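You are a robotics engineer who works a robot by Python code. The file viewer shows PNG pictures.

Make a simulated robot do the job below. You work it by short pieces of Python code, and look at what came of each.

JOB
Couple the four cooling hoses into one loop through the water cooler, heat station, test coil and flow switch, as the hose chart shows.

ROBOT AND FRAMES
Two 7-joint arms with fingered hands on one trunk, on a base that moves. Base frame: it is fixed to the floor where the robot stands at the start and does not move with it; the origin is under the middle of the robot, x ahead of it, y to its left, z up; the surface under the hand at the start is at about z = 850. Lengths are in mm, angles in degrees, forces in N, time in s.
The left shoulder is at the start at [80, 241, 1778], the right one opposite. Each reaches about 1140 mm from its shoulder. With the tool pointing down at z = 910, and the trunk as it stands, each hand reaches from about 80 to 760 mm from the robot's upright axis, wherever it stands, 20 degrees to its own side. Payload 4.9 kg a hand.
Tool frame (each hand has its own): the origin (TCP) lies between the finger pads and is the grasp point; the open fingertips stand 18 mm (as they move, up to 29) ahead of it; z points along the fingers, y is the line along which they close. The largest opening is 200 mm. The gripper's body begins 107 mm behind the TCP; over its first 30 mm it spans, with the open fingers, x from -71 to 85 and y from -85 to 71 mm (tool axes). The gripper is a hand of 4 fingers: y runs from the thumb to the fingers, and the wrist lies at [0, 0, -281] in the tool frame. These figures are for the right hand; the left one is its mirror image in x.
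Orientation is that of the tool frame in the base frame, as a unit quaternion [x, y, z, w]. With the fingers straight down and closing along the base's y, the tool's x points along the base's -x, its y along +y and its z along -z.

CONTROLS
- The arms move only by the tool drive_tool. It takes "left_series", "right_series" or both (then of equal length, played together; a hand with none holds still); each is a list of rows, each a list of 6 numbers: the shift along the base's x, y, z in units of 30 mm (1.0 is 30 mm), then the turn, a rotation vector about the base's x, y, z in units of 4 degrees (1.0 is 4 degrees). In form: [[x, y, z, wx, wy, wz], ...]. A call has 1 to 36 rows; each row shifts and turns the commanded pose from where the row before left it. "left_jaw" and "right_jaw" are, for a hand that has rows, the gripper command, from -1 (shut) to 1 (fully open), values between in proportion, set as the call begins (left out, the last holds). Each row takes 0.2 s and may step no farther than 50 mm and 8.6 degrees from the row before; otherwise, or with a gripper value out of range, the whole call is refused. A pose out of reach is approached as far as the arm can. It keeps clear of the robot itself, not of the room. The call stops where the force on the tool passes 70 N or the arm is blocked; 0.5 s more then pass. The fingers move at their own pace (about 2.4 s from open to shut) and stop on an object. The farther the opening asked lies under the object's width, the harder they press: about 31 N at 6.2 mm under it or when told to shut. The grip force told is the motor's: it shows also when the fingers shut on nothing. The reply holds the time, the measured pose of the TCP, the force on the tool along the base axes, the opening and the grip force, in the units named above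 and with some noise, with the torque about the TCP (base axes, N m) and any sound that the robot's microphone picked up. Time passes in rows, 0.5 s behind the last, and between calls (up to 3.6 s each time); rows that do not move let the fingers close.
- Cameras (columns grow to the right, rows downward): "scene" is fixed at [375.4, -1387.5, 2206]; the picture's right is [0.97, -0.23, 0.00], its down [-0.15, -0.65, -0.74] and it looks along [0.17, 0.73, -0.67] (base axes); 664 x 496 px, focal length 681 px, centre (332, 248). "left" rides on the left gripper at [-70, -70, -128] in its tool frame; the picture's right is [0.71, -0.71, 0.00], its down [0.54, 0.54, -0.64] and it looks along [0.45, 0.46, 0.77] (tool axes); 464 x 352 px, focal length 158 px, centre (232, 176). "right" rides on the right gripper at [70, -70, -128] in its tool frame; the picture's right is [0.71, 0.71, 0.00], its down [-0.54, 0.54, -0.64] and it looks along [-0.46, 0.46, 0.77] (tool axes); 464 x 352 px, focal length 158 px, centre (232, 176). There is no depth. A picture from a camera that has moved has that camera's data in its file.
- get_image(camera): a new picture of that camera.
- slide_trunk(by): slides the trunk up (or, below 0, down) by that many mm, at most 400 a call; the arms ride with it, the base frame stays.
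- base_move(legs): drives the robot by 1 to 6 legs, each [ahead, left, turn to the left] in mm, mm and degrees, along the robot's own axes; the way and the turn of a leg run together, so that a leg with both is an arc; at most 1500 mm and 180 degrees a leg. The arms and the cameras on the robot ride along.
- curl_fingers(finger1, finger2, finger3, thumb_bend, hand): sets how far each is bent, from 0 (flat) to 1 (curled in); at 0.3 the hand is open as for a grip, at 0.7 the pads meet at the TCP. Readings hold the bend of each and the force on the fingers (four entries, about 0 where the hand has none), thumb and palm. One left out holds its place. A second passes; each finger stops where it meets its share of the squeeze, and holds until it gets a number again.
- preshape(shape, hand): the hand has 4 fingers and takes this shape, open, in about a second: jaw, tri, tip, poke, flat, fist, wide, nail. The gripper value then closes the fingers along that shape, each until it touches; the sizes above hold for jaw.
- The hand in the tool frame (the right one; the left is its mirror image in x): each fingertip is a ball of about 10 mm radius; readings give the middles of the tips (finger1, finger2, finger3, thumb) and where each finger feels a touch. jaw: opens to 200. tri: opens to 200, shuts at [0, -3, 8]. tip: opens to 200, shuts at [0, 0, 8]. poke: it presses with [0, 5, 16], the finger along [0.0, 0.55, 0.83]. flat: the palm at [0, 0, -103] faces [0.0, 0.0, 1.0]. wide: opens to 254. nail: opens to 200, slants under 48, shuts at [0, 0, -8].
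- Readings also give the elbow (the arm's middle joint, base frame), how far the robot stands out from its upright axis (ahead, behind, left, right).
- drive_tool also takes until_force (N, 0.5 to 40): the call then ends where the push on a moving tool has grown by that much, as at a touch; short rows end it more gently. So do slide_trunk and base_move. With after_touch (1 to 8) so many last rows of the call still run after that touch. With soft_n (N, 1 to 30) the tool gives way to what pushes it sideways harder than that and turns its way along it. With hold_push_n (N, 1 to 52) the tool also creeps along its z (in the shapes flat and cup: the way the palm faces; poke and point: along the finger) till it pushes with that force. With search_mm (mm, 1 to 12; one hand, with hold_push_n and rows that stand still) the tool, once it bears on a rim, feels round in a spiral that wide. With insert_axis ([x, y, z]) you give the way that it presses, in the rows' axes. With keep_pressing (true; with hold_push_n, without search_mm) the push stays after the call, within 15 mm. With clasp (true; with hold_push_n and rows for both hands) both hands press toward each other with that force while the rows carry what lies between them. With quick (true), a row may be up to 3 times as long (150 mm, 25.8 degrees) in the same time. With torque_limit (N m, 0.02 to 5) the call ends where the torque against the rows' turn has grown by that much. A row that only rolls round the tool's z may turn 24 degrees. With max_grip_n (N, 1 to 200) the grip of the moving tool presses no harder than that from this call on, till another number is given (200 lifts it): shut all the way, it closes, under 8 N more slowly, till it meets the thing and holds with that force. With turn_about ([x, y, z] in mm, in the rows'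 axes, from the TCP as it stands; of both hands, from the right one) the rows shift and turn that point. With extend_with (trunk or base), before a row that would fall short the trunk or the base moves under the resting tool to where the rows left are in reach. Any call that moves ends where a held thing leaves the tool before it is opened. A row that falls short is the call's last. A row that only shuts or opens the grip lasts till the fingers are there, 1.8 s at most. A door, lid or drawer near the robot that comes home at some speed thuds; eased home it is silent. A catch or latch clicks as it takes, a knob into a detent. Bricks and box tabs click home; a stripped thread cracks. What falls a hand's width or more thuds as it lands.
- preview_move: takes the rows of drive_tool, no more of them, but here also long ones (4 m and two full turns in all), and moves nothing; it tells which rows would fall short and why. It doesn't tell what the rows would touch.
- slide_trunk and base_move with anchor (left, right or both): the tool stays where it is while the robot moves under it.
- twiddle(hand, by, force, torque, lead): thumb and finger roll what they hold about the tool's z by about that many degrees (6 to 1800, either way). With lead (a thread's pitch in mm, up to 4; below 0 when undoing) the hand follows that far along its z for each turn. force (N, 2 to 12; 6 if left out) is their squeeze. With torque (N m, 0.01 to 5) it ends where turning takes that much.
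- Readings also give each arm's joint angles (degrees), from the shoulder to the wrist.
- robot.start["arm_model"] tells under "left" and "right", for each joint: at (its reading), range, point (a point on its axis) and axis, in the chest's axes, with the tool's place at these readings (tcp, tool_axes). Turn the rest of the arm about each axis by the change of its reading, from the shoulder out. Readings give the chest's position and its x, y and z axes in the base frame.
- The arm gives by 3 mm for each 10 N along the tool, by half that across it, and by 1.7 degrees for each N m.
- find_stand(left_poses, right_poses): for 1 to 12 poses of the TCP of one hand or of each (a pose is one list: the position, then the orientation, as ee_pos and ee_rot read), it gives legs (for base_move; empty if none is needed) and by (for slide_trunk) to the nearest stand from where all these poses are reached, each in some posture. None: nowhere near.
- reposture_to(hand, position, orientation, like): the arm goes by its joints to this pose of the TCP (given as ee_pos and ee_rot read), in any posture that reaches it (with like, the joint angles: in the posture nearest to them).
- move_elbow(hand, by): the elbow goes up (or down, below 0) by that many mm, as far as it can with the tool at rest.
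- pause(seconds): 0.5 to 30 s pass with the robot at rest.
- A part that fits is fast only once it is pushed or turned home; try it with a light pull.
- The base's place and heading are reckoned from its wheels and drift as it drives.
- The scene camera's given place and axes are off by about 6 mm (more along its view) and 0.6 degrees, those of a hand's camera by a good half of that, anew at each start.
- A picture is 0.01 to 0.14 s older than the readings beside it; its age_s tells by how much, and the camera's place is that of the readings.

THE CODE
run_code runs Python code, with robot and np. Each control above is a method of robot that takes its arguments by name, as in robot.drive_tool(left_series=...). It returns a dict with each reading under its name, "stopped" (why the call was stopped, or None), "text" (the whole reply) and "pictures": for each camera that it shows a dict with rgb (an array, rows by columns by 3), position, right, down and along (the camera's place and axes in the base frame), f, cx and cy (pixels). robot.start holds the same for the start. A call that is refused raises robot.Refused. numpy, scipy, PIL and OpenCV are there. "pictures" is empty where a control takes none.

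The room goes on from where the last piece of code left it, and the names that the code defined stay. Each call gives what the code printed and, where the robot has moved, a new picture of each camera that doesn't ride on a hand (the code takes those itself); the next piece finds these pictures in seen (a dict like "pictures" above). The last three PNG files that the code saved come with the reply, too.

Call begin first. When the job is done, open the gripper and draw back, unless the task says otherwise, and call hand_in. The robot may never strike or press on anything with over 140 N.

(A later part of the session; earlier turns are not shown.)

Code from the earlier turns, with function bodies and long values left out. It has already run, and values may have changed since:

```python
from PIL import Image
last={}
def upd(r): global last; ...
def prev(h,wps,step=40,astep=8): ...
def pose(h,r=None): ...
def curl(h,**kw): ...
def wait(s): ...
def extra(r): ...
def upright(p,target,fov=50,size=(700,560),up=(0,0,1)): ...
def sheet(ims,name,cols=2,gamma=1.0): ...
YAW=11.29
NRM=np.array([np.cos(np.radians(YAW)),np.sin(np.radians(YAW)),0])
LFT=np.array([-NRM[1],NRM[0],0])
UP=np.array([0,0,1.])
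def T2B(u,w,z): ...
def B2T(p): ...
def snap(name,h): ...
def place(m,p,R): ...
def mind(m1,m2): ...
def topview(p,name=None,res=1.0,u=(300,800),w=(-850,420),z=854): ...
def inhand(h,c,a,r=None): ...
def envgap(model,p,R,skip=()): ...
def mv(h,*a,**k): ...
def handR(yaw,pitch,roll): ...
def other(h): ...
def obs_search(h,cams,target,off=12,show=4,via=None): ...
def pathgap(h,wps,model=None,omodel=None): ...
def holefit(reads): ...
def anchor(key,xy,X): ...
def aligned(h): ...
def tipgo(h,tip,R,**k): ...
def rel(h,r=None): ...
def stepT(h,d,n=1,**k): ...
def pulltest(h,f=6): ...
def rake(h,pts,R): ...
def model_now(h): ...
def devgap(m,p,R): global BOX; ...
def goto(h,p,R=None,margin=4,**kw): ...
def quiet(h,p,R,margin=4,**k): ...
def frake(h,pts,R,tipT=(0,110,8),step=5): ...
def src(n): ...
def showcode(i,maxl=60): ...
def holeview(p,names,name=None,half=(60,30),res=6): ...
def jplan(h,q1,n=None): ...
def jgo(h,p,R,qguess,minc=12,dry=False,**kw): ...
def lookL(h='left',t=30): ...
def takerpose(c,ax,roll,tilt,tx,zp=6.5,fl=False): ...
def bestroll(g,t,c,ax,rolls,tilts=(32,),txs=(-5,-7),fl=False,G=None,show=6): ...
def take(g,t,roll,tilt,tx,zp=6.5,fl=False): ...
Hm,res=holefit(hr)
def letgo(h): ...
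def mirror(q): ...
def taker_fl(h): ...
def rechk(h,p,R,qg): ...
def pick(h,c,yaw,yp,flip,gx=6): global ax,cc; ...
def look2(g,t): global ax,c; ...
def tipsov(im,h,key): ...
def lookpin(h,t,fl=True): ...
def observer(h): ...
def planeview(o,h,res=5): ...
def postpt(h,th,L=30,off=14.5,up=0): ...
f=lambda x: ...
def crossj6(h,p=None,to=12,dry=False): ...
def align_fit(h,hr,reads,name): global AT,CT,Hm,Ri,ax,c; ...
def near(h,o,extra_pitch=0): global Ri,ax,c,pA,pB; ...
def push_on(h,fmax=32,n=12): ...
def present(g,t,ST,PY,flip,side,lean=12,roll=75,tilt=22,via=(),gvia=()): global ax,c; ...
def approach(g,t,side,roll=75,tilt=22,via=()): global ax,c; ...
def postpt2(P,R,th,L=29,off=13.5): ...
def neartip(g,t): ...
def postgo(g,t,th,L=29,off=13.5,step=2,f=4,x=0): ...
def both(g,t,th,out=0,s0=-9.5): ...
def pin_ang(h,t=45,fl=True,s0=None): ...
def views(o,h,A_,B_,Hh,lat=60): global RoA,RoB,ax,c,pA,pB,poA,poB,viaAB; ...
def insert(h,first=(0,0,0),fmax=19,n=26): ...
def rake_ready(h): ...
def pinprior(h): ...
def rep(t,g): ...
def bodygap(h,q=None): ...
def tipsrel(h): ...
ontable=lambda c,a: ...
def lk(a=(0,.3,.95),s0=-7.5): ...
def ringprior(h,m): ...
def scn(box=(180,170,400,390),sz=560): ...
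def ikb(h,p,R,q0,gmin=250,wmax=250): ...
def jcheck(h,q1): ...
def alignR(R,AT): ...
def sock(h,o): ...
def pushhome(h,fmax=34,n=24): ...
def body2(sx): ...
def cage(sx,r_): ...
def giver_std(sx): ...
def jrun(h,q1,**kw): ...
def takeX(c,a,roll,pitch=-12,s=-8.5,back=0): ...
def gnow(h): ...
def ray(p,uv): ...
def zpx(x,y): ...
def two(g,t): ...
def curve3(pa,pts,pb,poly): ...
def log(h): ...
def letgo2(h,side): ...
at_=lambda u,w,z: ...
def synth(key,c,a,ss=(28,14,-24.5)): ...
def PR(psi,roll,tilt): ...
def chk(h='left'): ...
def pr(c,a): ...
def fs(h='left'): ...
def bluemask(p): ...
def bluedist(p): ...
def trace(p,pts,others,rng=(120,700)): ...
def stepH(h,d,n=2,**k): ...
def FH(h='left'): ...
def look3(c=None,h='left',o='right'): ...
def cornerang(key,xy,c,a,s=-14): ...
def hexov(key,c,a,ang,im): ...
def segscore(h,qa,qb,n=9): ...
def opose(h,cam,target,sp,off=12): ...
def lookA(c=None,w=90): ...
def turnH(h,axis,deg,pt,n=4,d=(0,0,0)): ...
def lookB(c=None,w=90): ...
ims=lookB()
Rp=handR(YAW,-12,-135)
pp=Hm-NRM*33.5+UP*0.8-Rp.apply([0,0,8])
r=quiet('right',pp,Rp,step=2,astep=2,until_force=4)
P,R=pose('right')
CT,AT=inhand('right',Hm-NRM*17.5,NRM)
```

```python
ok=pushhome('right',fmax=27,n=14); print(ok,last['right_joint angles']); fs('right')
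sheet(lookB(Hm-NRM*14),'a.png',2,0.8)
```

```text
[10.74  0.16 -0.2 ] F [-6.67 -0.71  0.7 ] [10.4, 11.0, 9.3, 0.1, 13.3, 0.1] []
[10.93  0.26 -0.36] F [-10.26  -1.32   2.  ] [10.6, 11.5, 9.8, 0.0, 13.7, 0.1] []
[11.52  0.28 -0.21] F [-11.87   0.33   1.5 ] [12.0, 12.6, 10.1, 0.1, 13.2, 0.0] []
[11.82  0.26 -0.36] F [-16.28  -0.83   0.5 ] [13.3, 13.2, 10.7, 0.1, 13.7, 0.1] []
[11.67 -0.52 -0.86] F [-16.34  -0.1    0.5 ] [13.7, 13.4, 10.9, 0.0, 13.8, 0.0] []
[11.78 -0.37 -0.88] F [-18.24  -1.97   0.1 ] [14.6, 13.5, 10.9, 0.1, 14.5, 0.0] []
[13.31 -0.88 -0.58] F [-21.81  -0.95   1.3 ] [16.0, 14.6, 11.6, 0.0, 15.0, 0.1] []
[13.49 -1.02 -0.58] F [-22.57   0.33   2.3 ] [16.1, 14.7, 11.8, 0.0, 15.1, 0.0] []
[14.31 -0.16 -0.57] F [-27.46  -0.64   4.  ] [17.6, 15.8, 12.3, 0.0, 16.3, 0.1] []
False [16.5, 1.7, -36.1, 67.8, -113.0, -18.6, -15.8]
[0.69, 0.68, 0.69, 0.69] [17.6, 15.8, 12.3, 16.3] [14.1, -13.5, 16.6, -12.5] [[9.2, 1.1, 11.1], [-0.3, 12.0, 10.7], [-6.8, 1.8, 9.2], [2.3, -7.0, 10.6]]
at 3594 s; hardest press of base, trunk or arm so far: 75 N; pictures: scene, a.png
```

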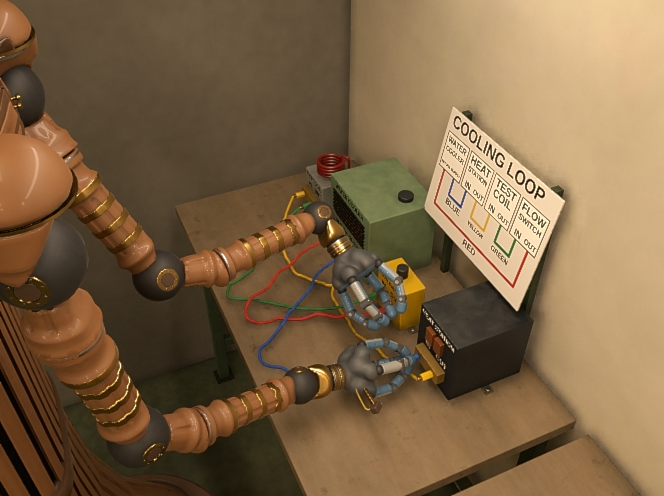

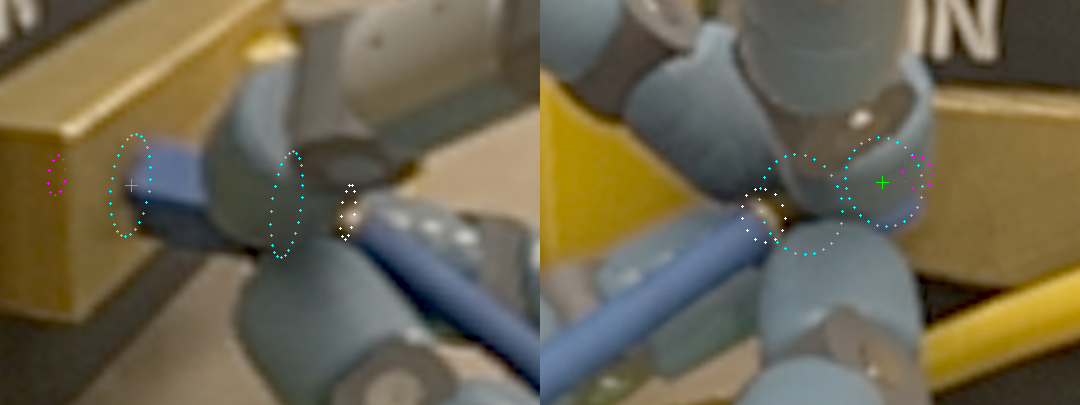

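```python
for i in range(6):
    stepT('right',(-1.5,0,0),2); log('right')
    if B2T(last['right_ft_force'])[0]>-11: break
r=turnH('right',LFT,3.5,Hm,4); wait(.5); log('right'); ims=lookB(Hm-NRM*16.5)
for i in range(4):
    Fz=B2T(last['right_ft_force'])[2]
    if abs(Fz)<1.6: break
    stepT('right',(0,0,np.sign(Fz)*0.6),2); wait(.5); log('right')
ok=pushhome('right',fmax=27,n=12); print(ok); fs('right')
sheet(ims+lookB(Hm-NRM*14),'a.png',2,0.8)
```

```text
[14.29 -0.26 -0.57] F [-22.75  -0.56   1.7 ] [16.3, 15.0, 12.2, 0.0, 15.5, 0.0] []
[14.32  0.01 -0.28] F [-21.73  -1.58   2.3 ] [16.5, 14.8, 11.5, 0.1, 15.4, 0.0] []
[14.09 -0.15 -0.18] F [-15.71  -1.04   2.1 ] [14.9, 13.6, 10.9, 0.0, 14.1, 0.0] []
[15.26 -0.89 -0.48] F [-14.73  -0.22  -0.8 ] [15.2, 13.9, 10.5, 0.0, 13.4, 0.0] []
[15.07 -0.85 -0.48] F [-10.57  -1.87   0.3 ] [14.0, 12.7, 9.9, 0.1, 12.8, 0.0] []
[14.02  0.84 -0.8 ] F [-9.45  0.15 -0.6 ] [13.3, 12.1, 9.6, 0.1, 12.4, 0.0] []
[14.23  0.9  -0.9 ] F [-12.57  -0.65   0.2 ] [14.3, 12.6, 9.9, 0.1, 12.7, 0.0] []
[14.59  0.12 -0.6 ] F [-13.1   -0.75   0.6 ] [14.1, 12.6, 10.0, 0.0, 12.8, 0.1] []
[16.86 -0.74 -2.  ] F [-12.83   0.62   0.4 ] [14.0, 12.3, 10.1, 0.0, 12.9, 0.0] ['heard: snap']
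True
[0.69, 0.68, 0.69, 0.69] [14.0, 12.3, 10.1, 12.9] [14.1, -14.4, 16.6, -12.5] [[8.6, 1.3, 11.0], [0.1, 11.2, 10.0], [-6.8, 2.2, 9.9], [2.6, -6.1, 11.1]]
at 3600 s; hardest press of base, trunk or arm so far: 75 N; pictures: scene, a.png
```

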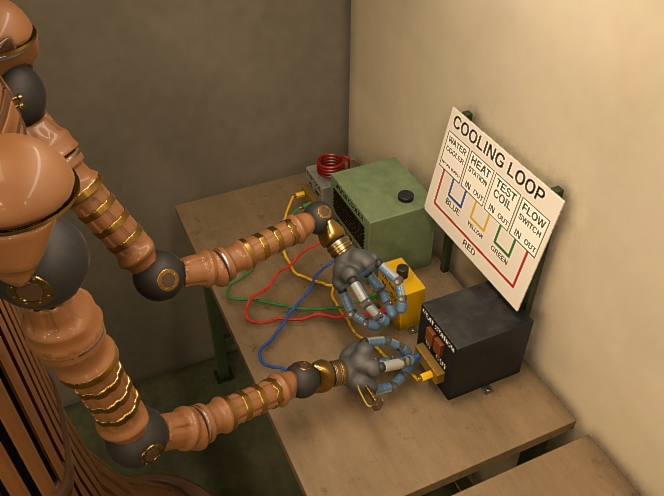

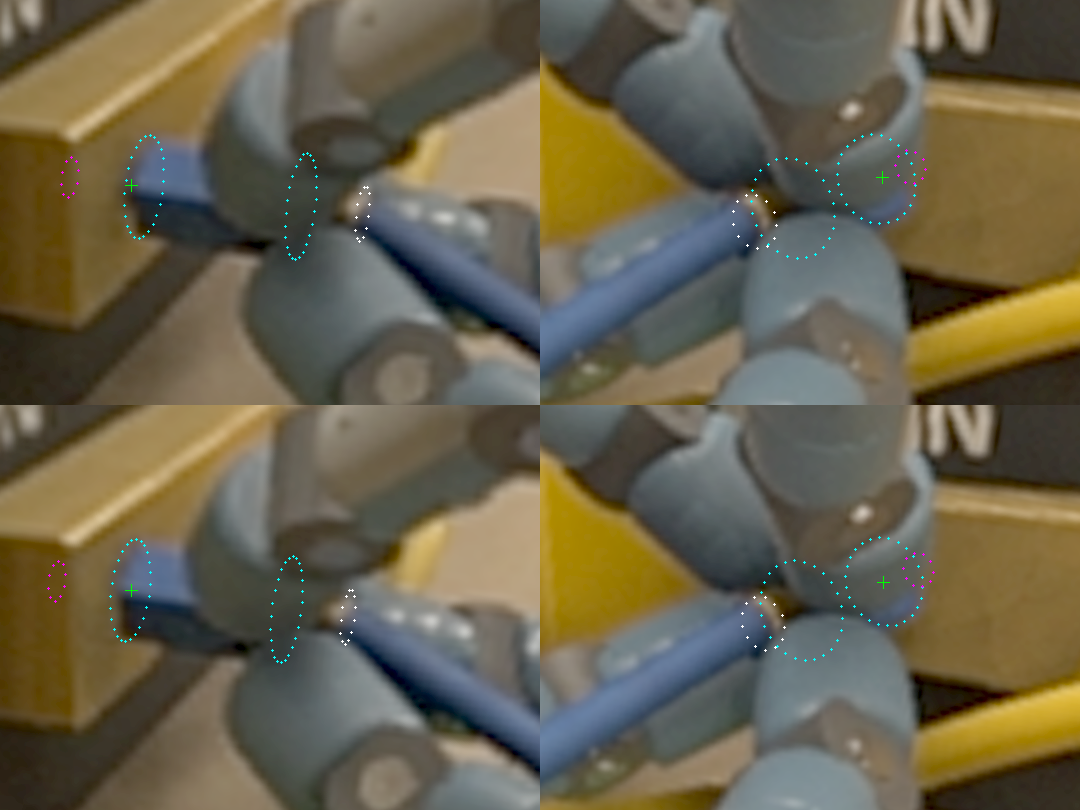

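```python
ok=pulltest('right'); print(ok); fs('right'); ims=lookB(Hm-NRM*14)
letgo2('right',0); fs('right'); ims+=lookB(Hm-NRM*14)
sheet(ims,'a.png',2,0.8)
```

```text
[17.06 -0.78 -1.9 ] F [-9.    0.37 -0.5 ] [13.0, 11.5, 9.8, 0.0, 12.4, 0.1] []
[16.86 -0.82 -1.57] F [-5.24  0.33 -0.1 ] [12.3, 10.7, 8.8, 0.0, 11.6, 0.0] []
[16.96 -1.71  0.37] F [-2.86 -0.04 -0.8 ] [11.4, 10.4, 8.7, 0.0, 11.6, 0.0] []
[16.87 -1.74  0.48] F [-0.98 -0.31 -0.4 ] [10.9, 9.7, 8.2, 0.1, 10.9, 0.0] []
[16.51 -2.11  1.07] F [ 2.35 -0.47 -0.1 ] [9.1, 8.7, 7.2, 0.1, 11.2, 0.0] []
[16.41 -2.09  1.07] F [3.08 0.1  0.3 ] [8.8, 8.2, 6.9, 0.0, 11.0, 0.0] []
[15.   -0.46  1.15] F [ 4.45  0.33 -1.7 ] [7.9, 7.4, 6.9, 0.0, 10.6, 0.0] []
[12.54 -0.76  2.19] F [ 2.16 -0.43  2.1 ] [6.1, 5.6, 8.9, 0.0, 10.5, 0.0] []
[12.45 -0.64  2.45] F [3.9  0.14 1.5 ] [6.0, 5.5, 8.4, 0.0, 10.2, 0.1] []
[12.26 -0.53  2.22] F [ 5.22 -0.43  2.  ] [5.5, 5.3, 8.2, 0.0, 10.8, 0.0] []
[13.04 -0.18  3.32] F [8.81 1.2  1.4 ] [4.8, 5.2, 7.9, 0.0, 9.7, 0.0] []
True
[0.69, 0.68, 0.71, 0.69] [4.8, 5.2, 7.9, 9.7] [13.8, -10.6, 16.2, -7.8] [[8.1, 1.9, 8.7], [1.6, 10.3, 5.6], [-5.8, 0.0, 11.4], [0.0, -3.3, 8.8]]
[13.06 -0.08  3.12] F [4.   0.12 3.1 ] [5.3, 5.2, 9.8, 0.1, 11.0, 0.1] []
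[10.33  0.65  0.47] F [0.43 1.14 2.2 ] [0.0, 0.0, 0.1, 0.1, 0.0, 0.1] []
[-2.73 -1.43  2.07] F [1.51 1.43 0.3 ] [0.1, 0.0, 0.1, 0.1, 0.0, 0.1] []
[-54.8   -1.19   6.13] F [ 1.16  0.18 -0.1 ] [0.1, 0.0, 0.0, 0.0, 0.0, 0.1] []
None
[0.6, 0.6, 0.6, 0.6] [0.0, 0.0, 0.0, 0.0] [34.6, -34.2, 34.4, -35.3] None
at 3615 s; hardest press of base, trunk or arm so far: 75 N; pictures: scene, a.png
```

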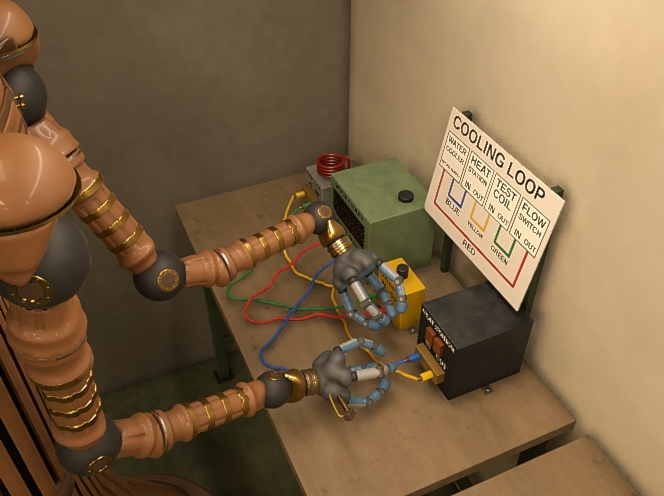

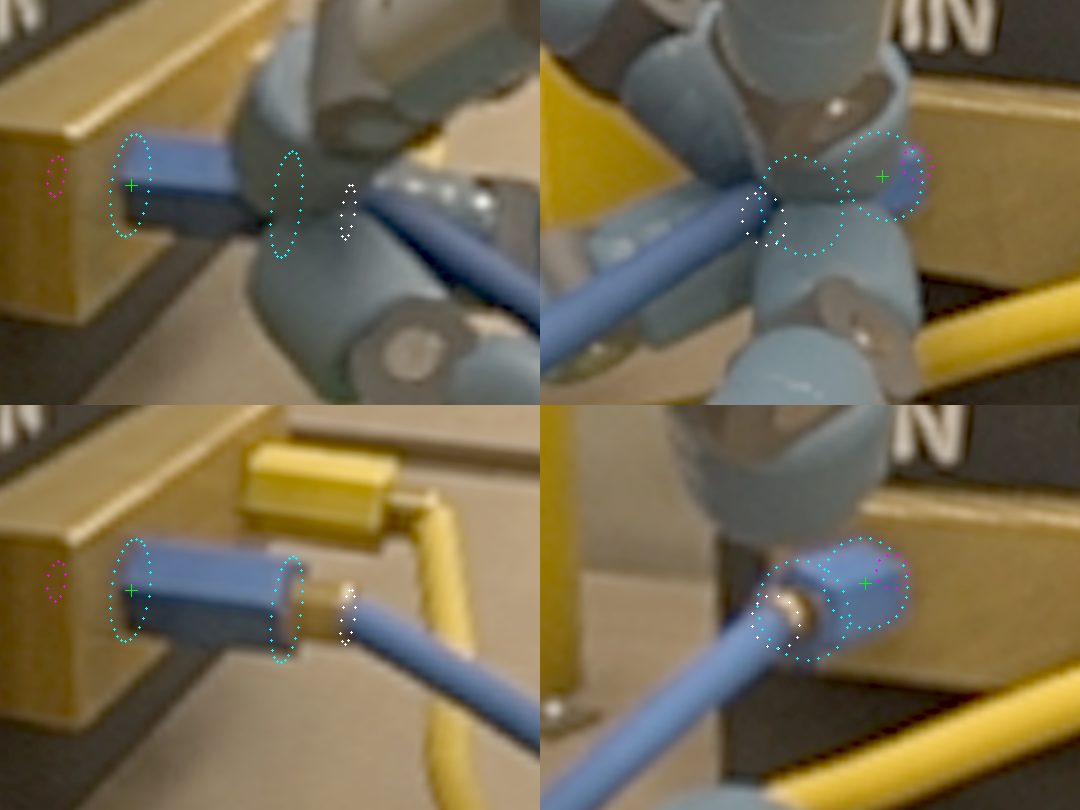

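```python
r=stepT('right',(-15,0,60),10,until_force=3); print(r['stopped']); b0=snap('b','right')
r=stepT('right',(-30,-20,80),8,until_force=3); print(r['stopped']); fs('right')
P,R=pose('left'); r=mv('left',P+UP*90-NRM*110+LFT*120,R,step=20); print(r['left_joint angles'],bodygap('left')[0],bodygap('right')[0]); wait(1)
s=snap('s','scene'); Image.fromarray(s['rgb']).resize((1328,992),Image.LANCZOS).save('s.png'); sheet([b0,snap('b','right'),snap('A','left')],'a.png',2,0.8)
```

```text
None
None
[0.6, 0.6, 0.6, 0.6] [0.0, 0.1, 0.1, 0.0] [34.6, -34.2, 34.9, -35.3] None
  goto err [ 3.26 -1.04 -1.5 ] 0.4 ["left joints allow a turn about the tool's z of: [50.0, -320.0]", 'hardest press of base, trunk or arm so far: 75 N', 'stops so far: 5, the hardest at 89 N']
[-59.9, 11.1, 75.3, 106.7, 47.0, -100.4, -125.1] 235 222
at 3627 s; hardest press of base, trunk or arm so far: 75 N; pictures: scene, s.png, a.png
```

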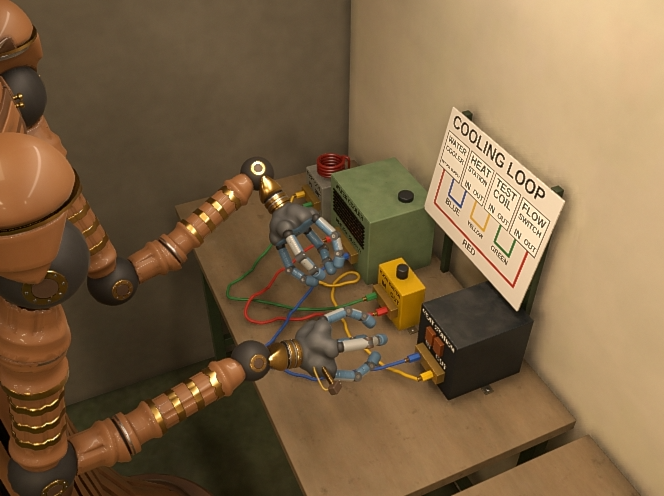

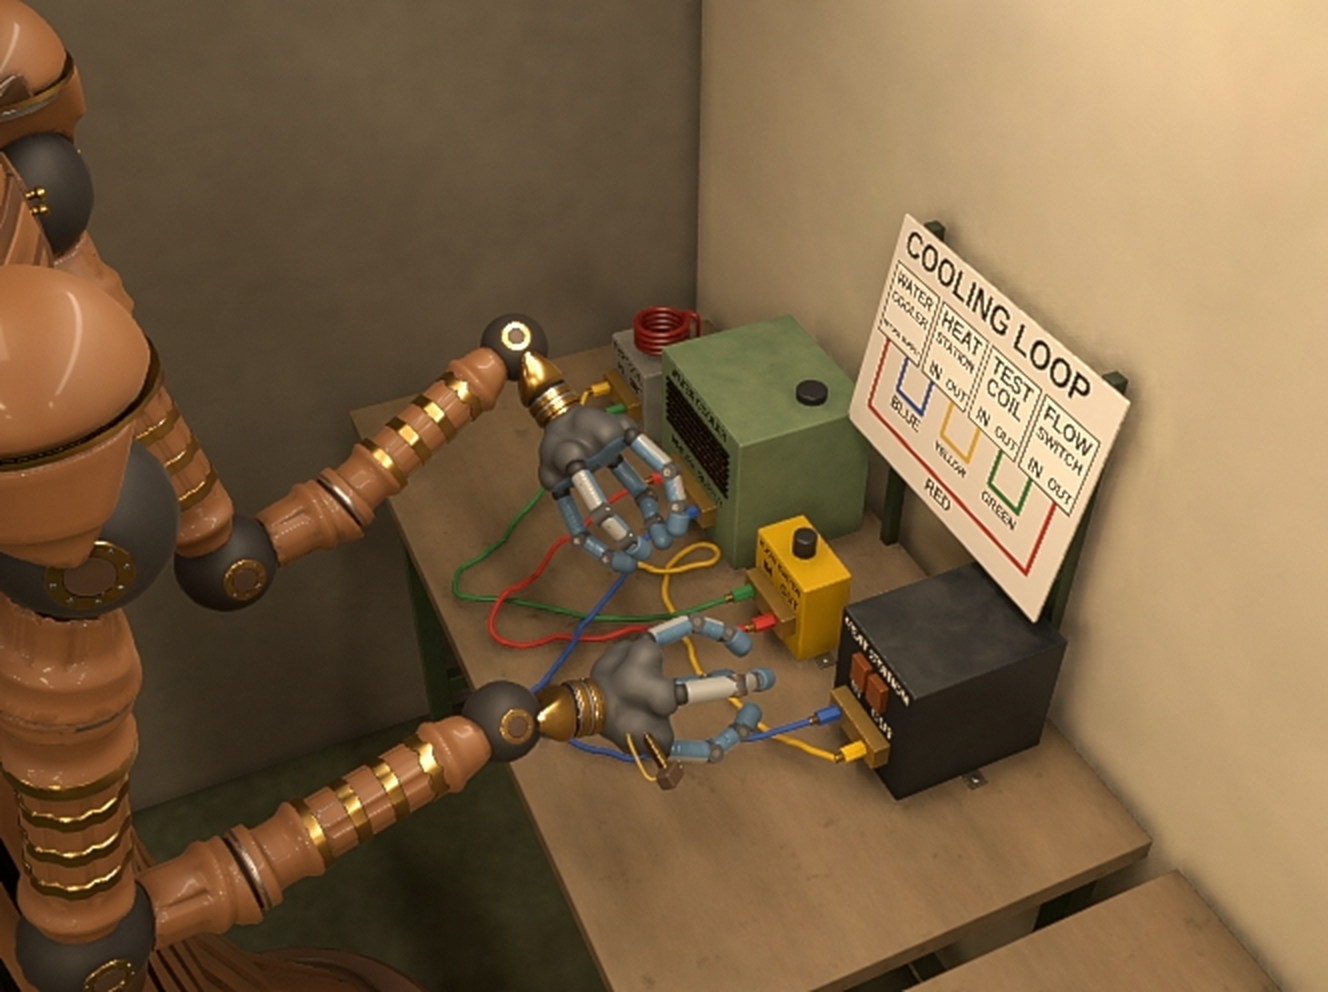

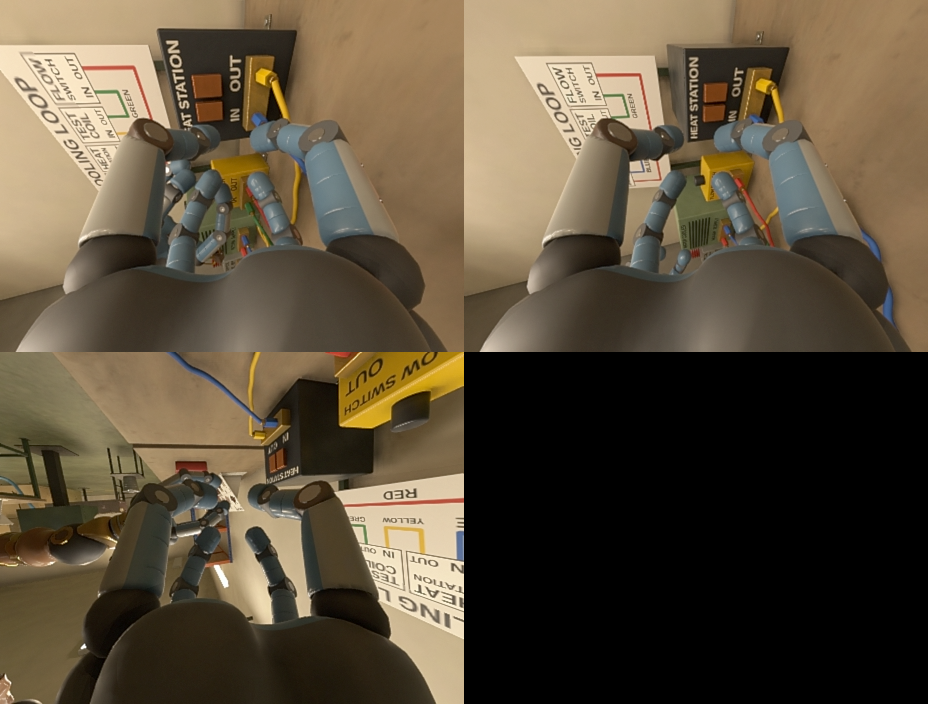

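```python
def bestview(h,cam,target):
    o=other(h); M=place(model_now(o),*pose(o)); res=[]
    for sp in range(0,360,30):
        po,Ro=opose(h,cam,target,sp,12); m=model_now(h)
        if envgap(m,po,Ro)[0]<35 or mind(M,place(m,po,Ro))[0]<40: continue
        res.append((np.degrees((Ro*pose(h)[1].inv()).magnitude()),sp,po,Ro))
    res.sort(key=lambda x:x[0])
    for d,sp,po,Ro in res[:4]:
        g=pathgap(h,[(po,Ro)],None,M); e,q=ikb(h,po,Ro,np.array(last[h+'_joint angles']))
        if g[0][0]>30 and g[1]>30 and e<2 and prev(h,[(po,Ro)]).startswith('every'): return po,Ro
r=goto('right',T2B(520,-680,1080),handR(YAW,-15,-135),step=20); print(r['right_joint angles'],bodygap('right')[0])
ims=[]
for nm,w_ in (('flow',-350),('cool',-100),('coil',150)):
    tgt=T2B(712,w_,909); v=bestview('left',T2B(560,w_+30,1190),tgt)
    if v is None: print(nm,'no view'); continue
    r=mv('left',*v,step=20); wait(.5); print(nm,r['stopped'],r['left_joint angles'],bodygap('left')[0],B2T(r['left_elbow']))
    p=snap('v','left'); ims.append(upright(p,tgt,38,(540,405),NRM)['rgb'])
sheet(ims,'a.png',2,0.8)
```

```text
[-20.1, -27.8, 12.3, 117.9, -17.5, -17.4, -111.0] 295
flow None [-58.9, 28.5, 51.9, 95.7, -29.9, -90.6, -99.3] 230 [ 155.53 -378.37 1222.3 ]
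cool None [-41.8, 24.3, 59.1, 103.6, -18.9, -92.5, -123.9] 281 [ 186.93 -303.88 1210.3 ]
coil None [-11.1, 33.9, 58.1, 92.0, -16.2, -90.8, -149.6] 408 [ 282.4  -216.37 1245.7 ]
at 3645 s; hardest press of base, trunk or arm so far: 75 N; pictures: scene, a.png
```

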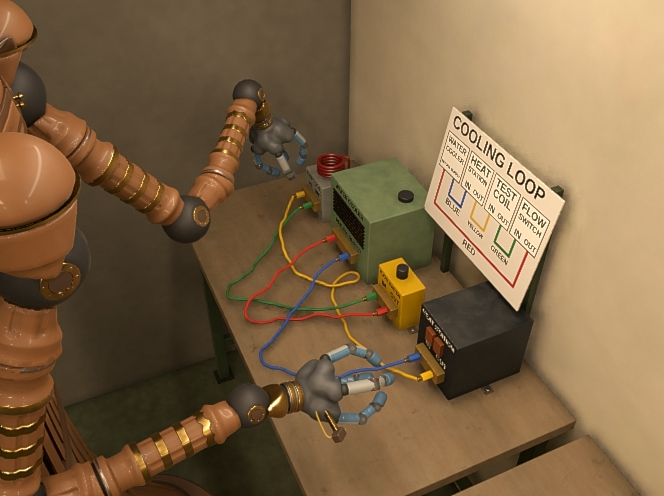

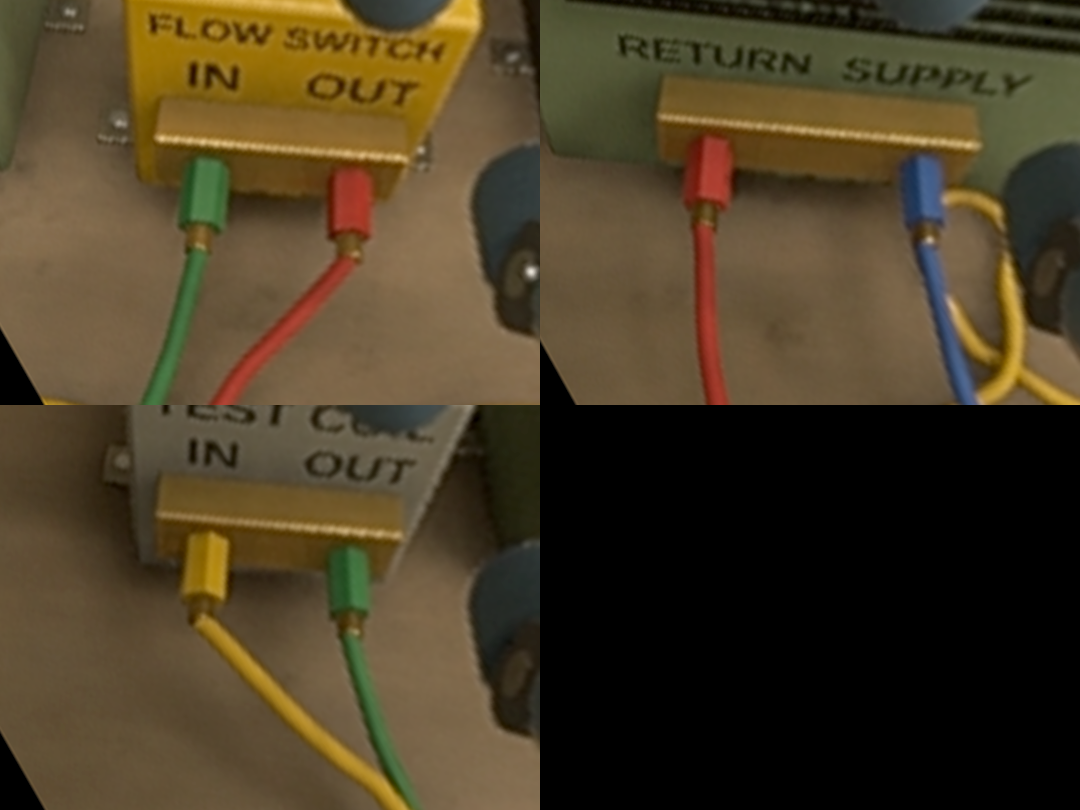

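```python
P,R=pose('left'); r=mv('left',T2B(520,60,1160),R,step=20); print(r['stopped'],r['left_joint angles'],bodygap('left')[0])
r=goto('right',T2B(500,-760,1160),handR(YAW,-20,-135),step=20); print(r['stopped'],r['right_joint angles'],bodygap('right')[0])
r=upd(robot.base_move(legs=[[-40,0,0]])); print(r['stopped'])
for h in ('left','right'): upd(robot.preshape(shape='jaw',hand=h))
r=upd(robot.drive_tool(left_series=[[0]*6]*8,right_series=[[0]*6]*8,left_jaw=1,right_jaw=1)); r=wait(5)
print(r['left_gripper_width'],r['right_gripper_width'],B2T(r['left_ee_pos']),B2T(r['right_ee_pos']),r['left_finger forces'],r['right_finger forces'],extra(r))
s=snap('s','scene'); Image.fromarray(s['rgb']).resize((1328,992),Image.LANCZOS).save('s.png'); topview(s,'t.png',res=1.0,u=(280,900),w=(-850,320))
```

```text
None [-24.3, 21.8, 65.4, 121.5, -9.6, -110.0, -147.2] 323
None [-34.6, -34.7, 32.1, 131.5, 1.8, -31.3, -118.2] 370
None
199.5 199.4 [ 479.46   61.73 1160.  ] [ 456.94 -758.03 1161.1 ] [0.0, 0.1, 0.1, 0.1, 0.0, 0.0] [0.0, 0.0, 0.0, 0.1, 0.1, 0.0] ['hardest press of base, trunk or arm so far: 75 N', 'stops so far: 5, the hardest at 89 N']
at 3661 s; hardest press of base, trunk or arm so far: 75 N; pictures: scene, s.png, t.png
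```

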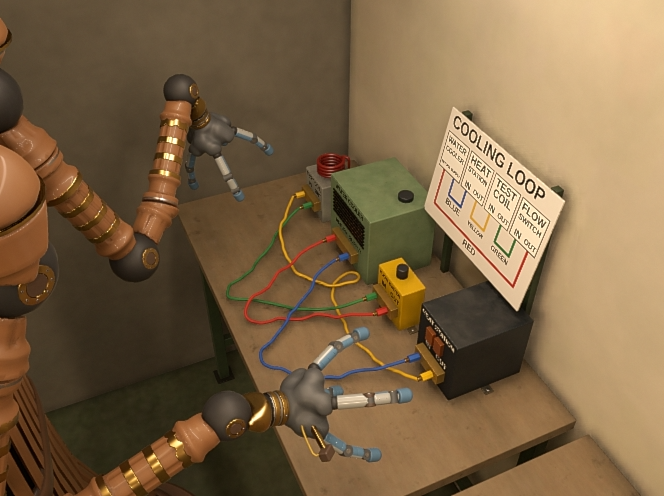

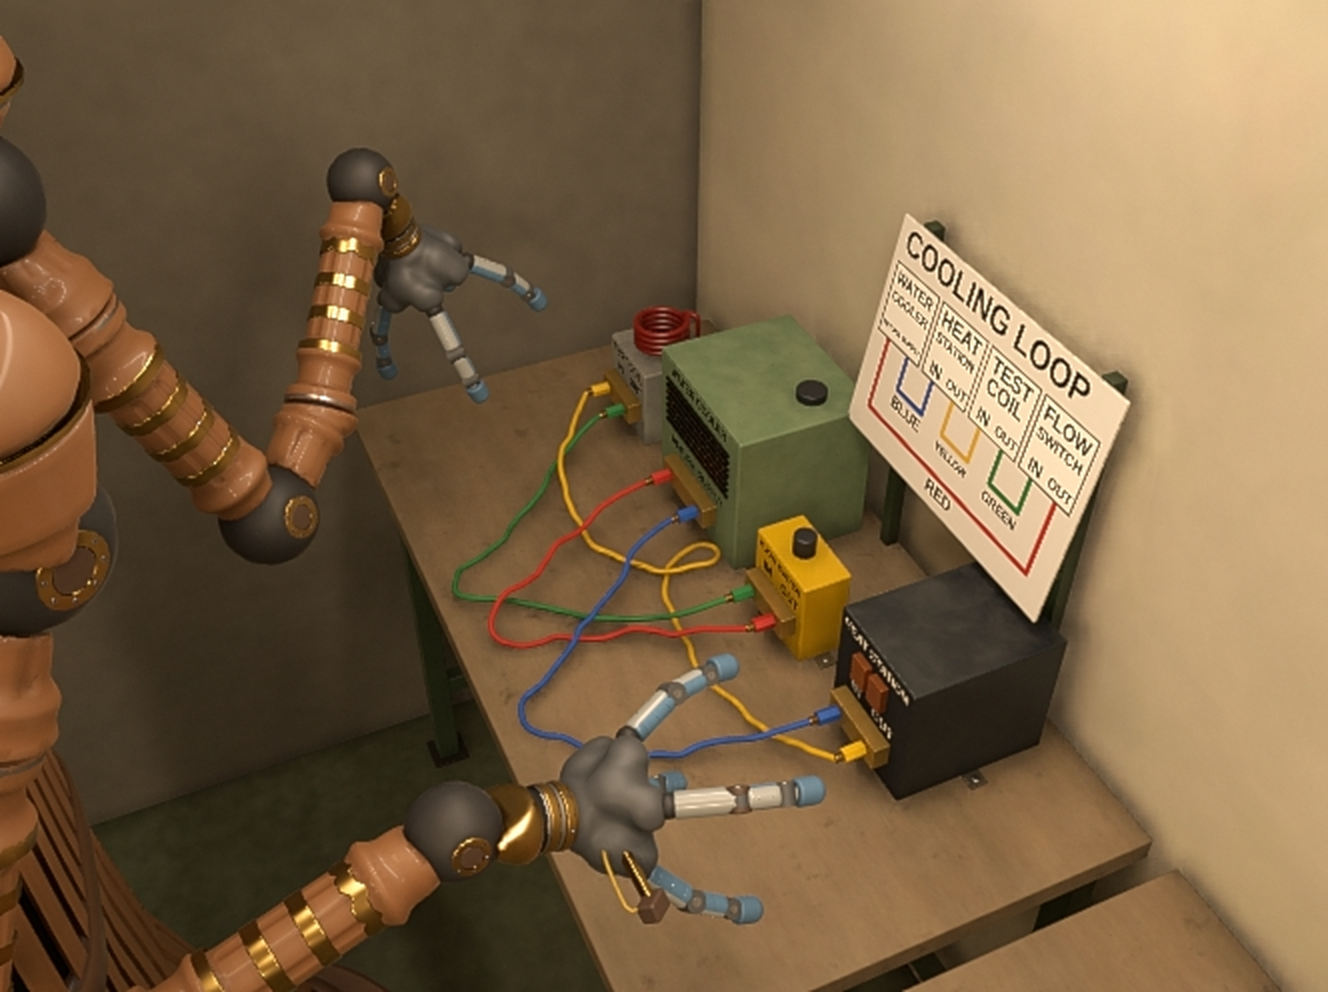

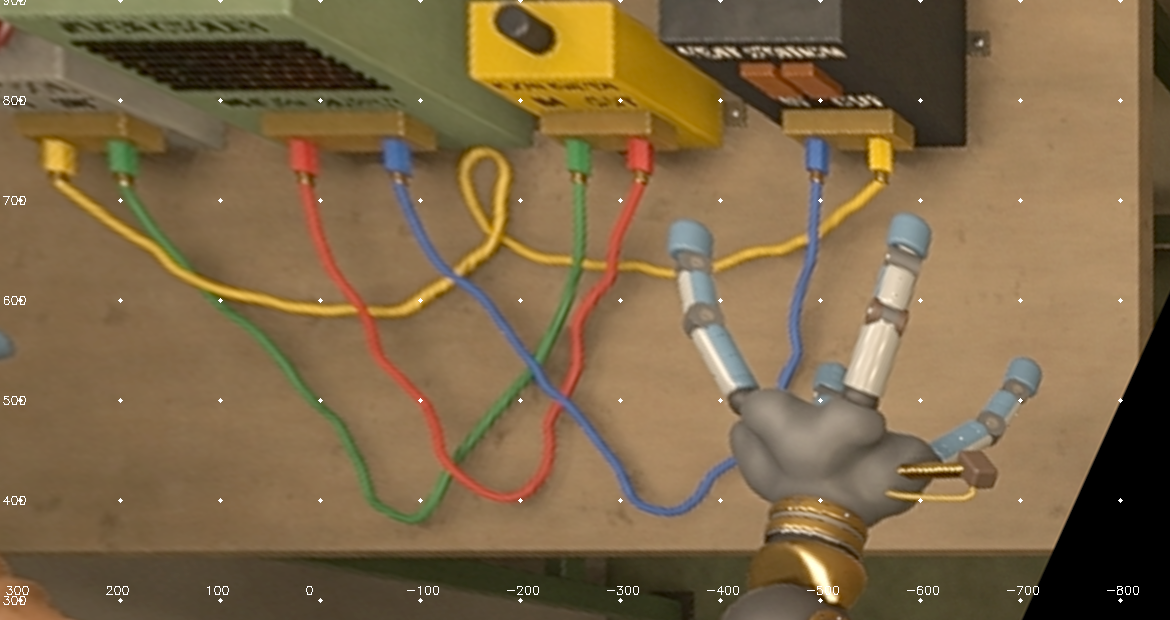

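```python
from PIL import Image
r = robot.get_image(camera="scene")
p = r["pictures"]["scene"]
im = Image.fromarray(p["rgb"].astype("uint8"))
im.resize((im.width*2, im.height*2), Image.LANCZOS).save("final_scene.png")
print(r["text"][:1500])
```

```text
taken
at 3661 s; hardest press of base, trunk or arm so far: 75 N; pictures: final_scene.png
```

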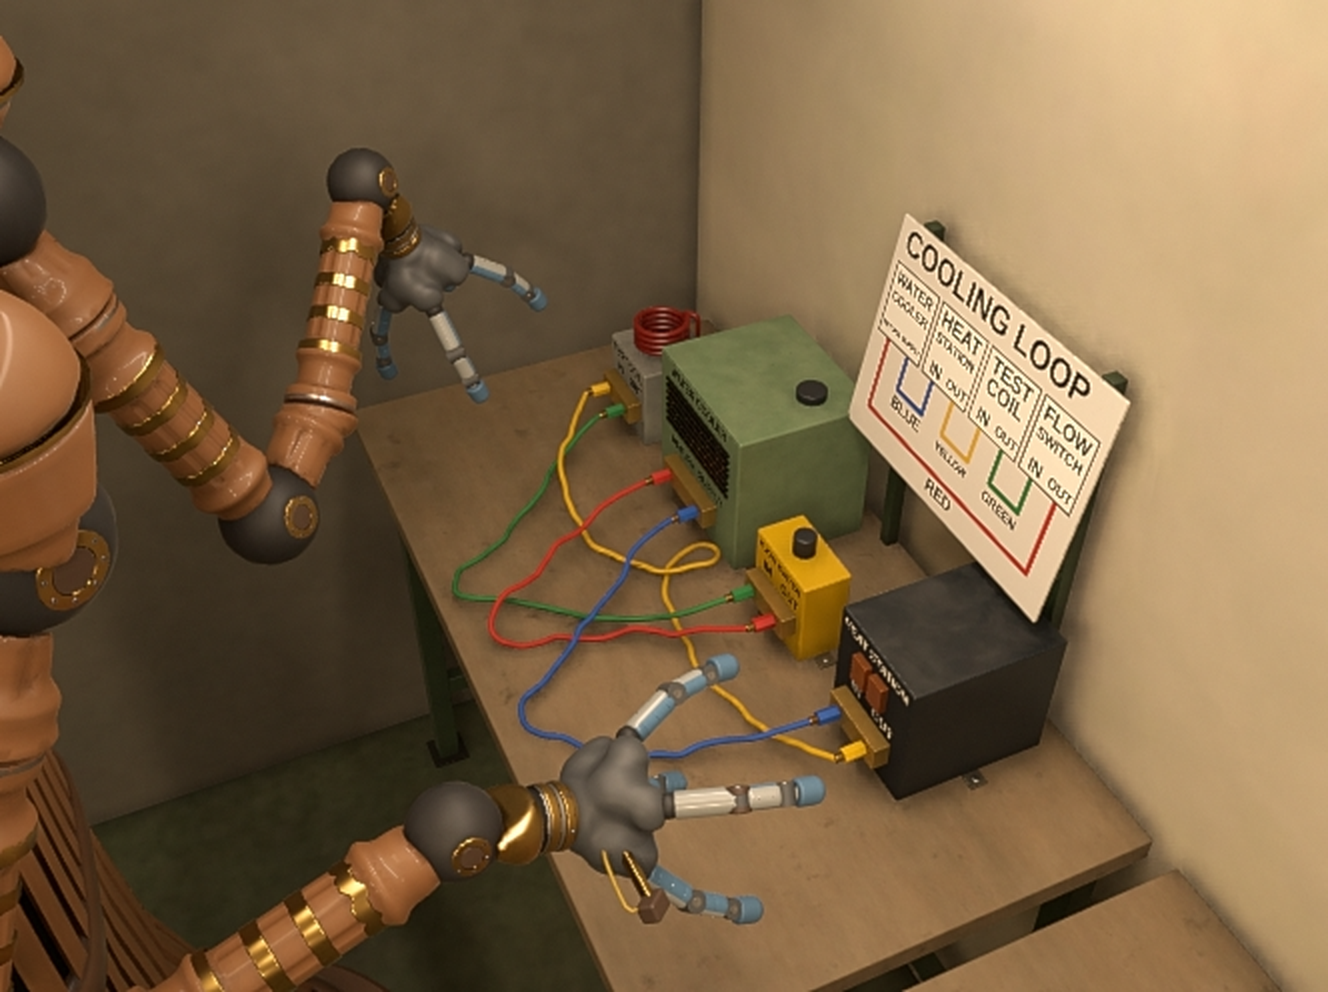

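Request:
hand_in()

```text
Handed in.
```

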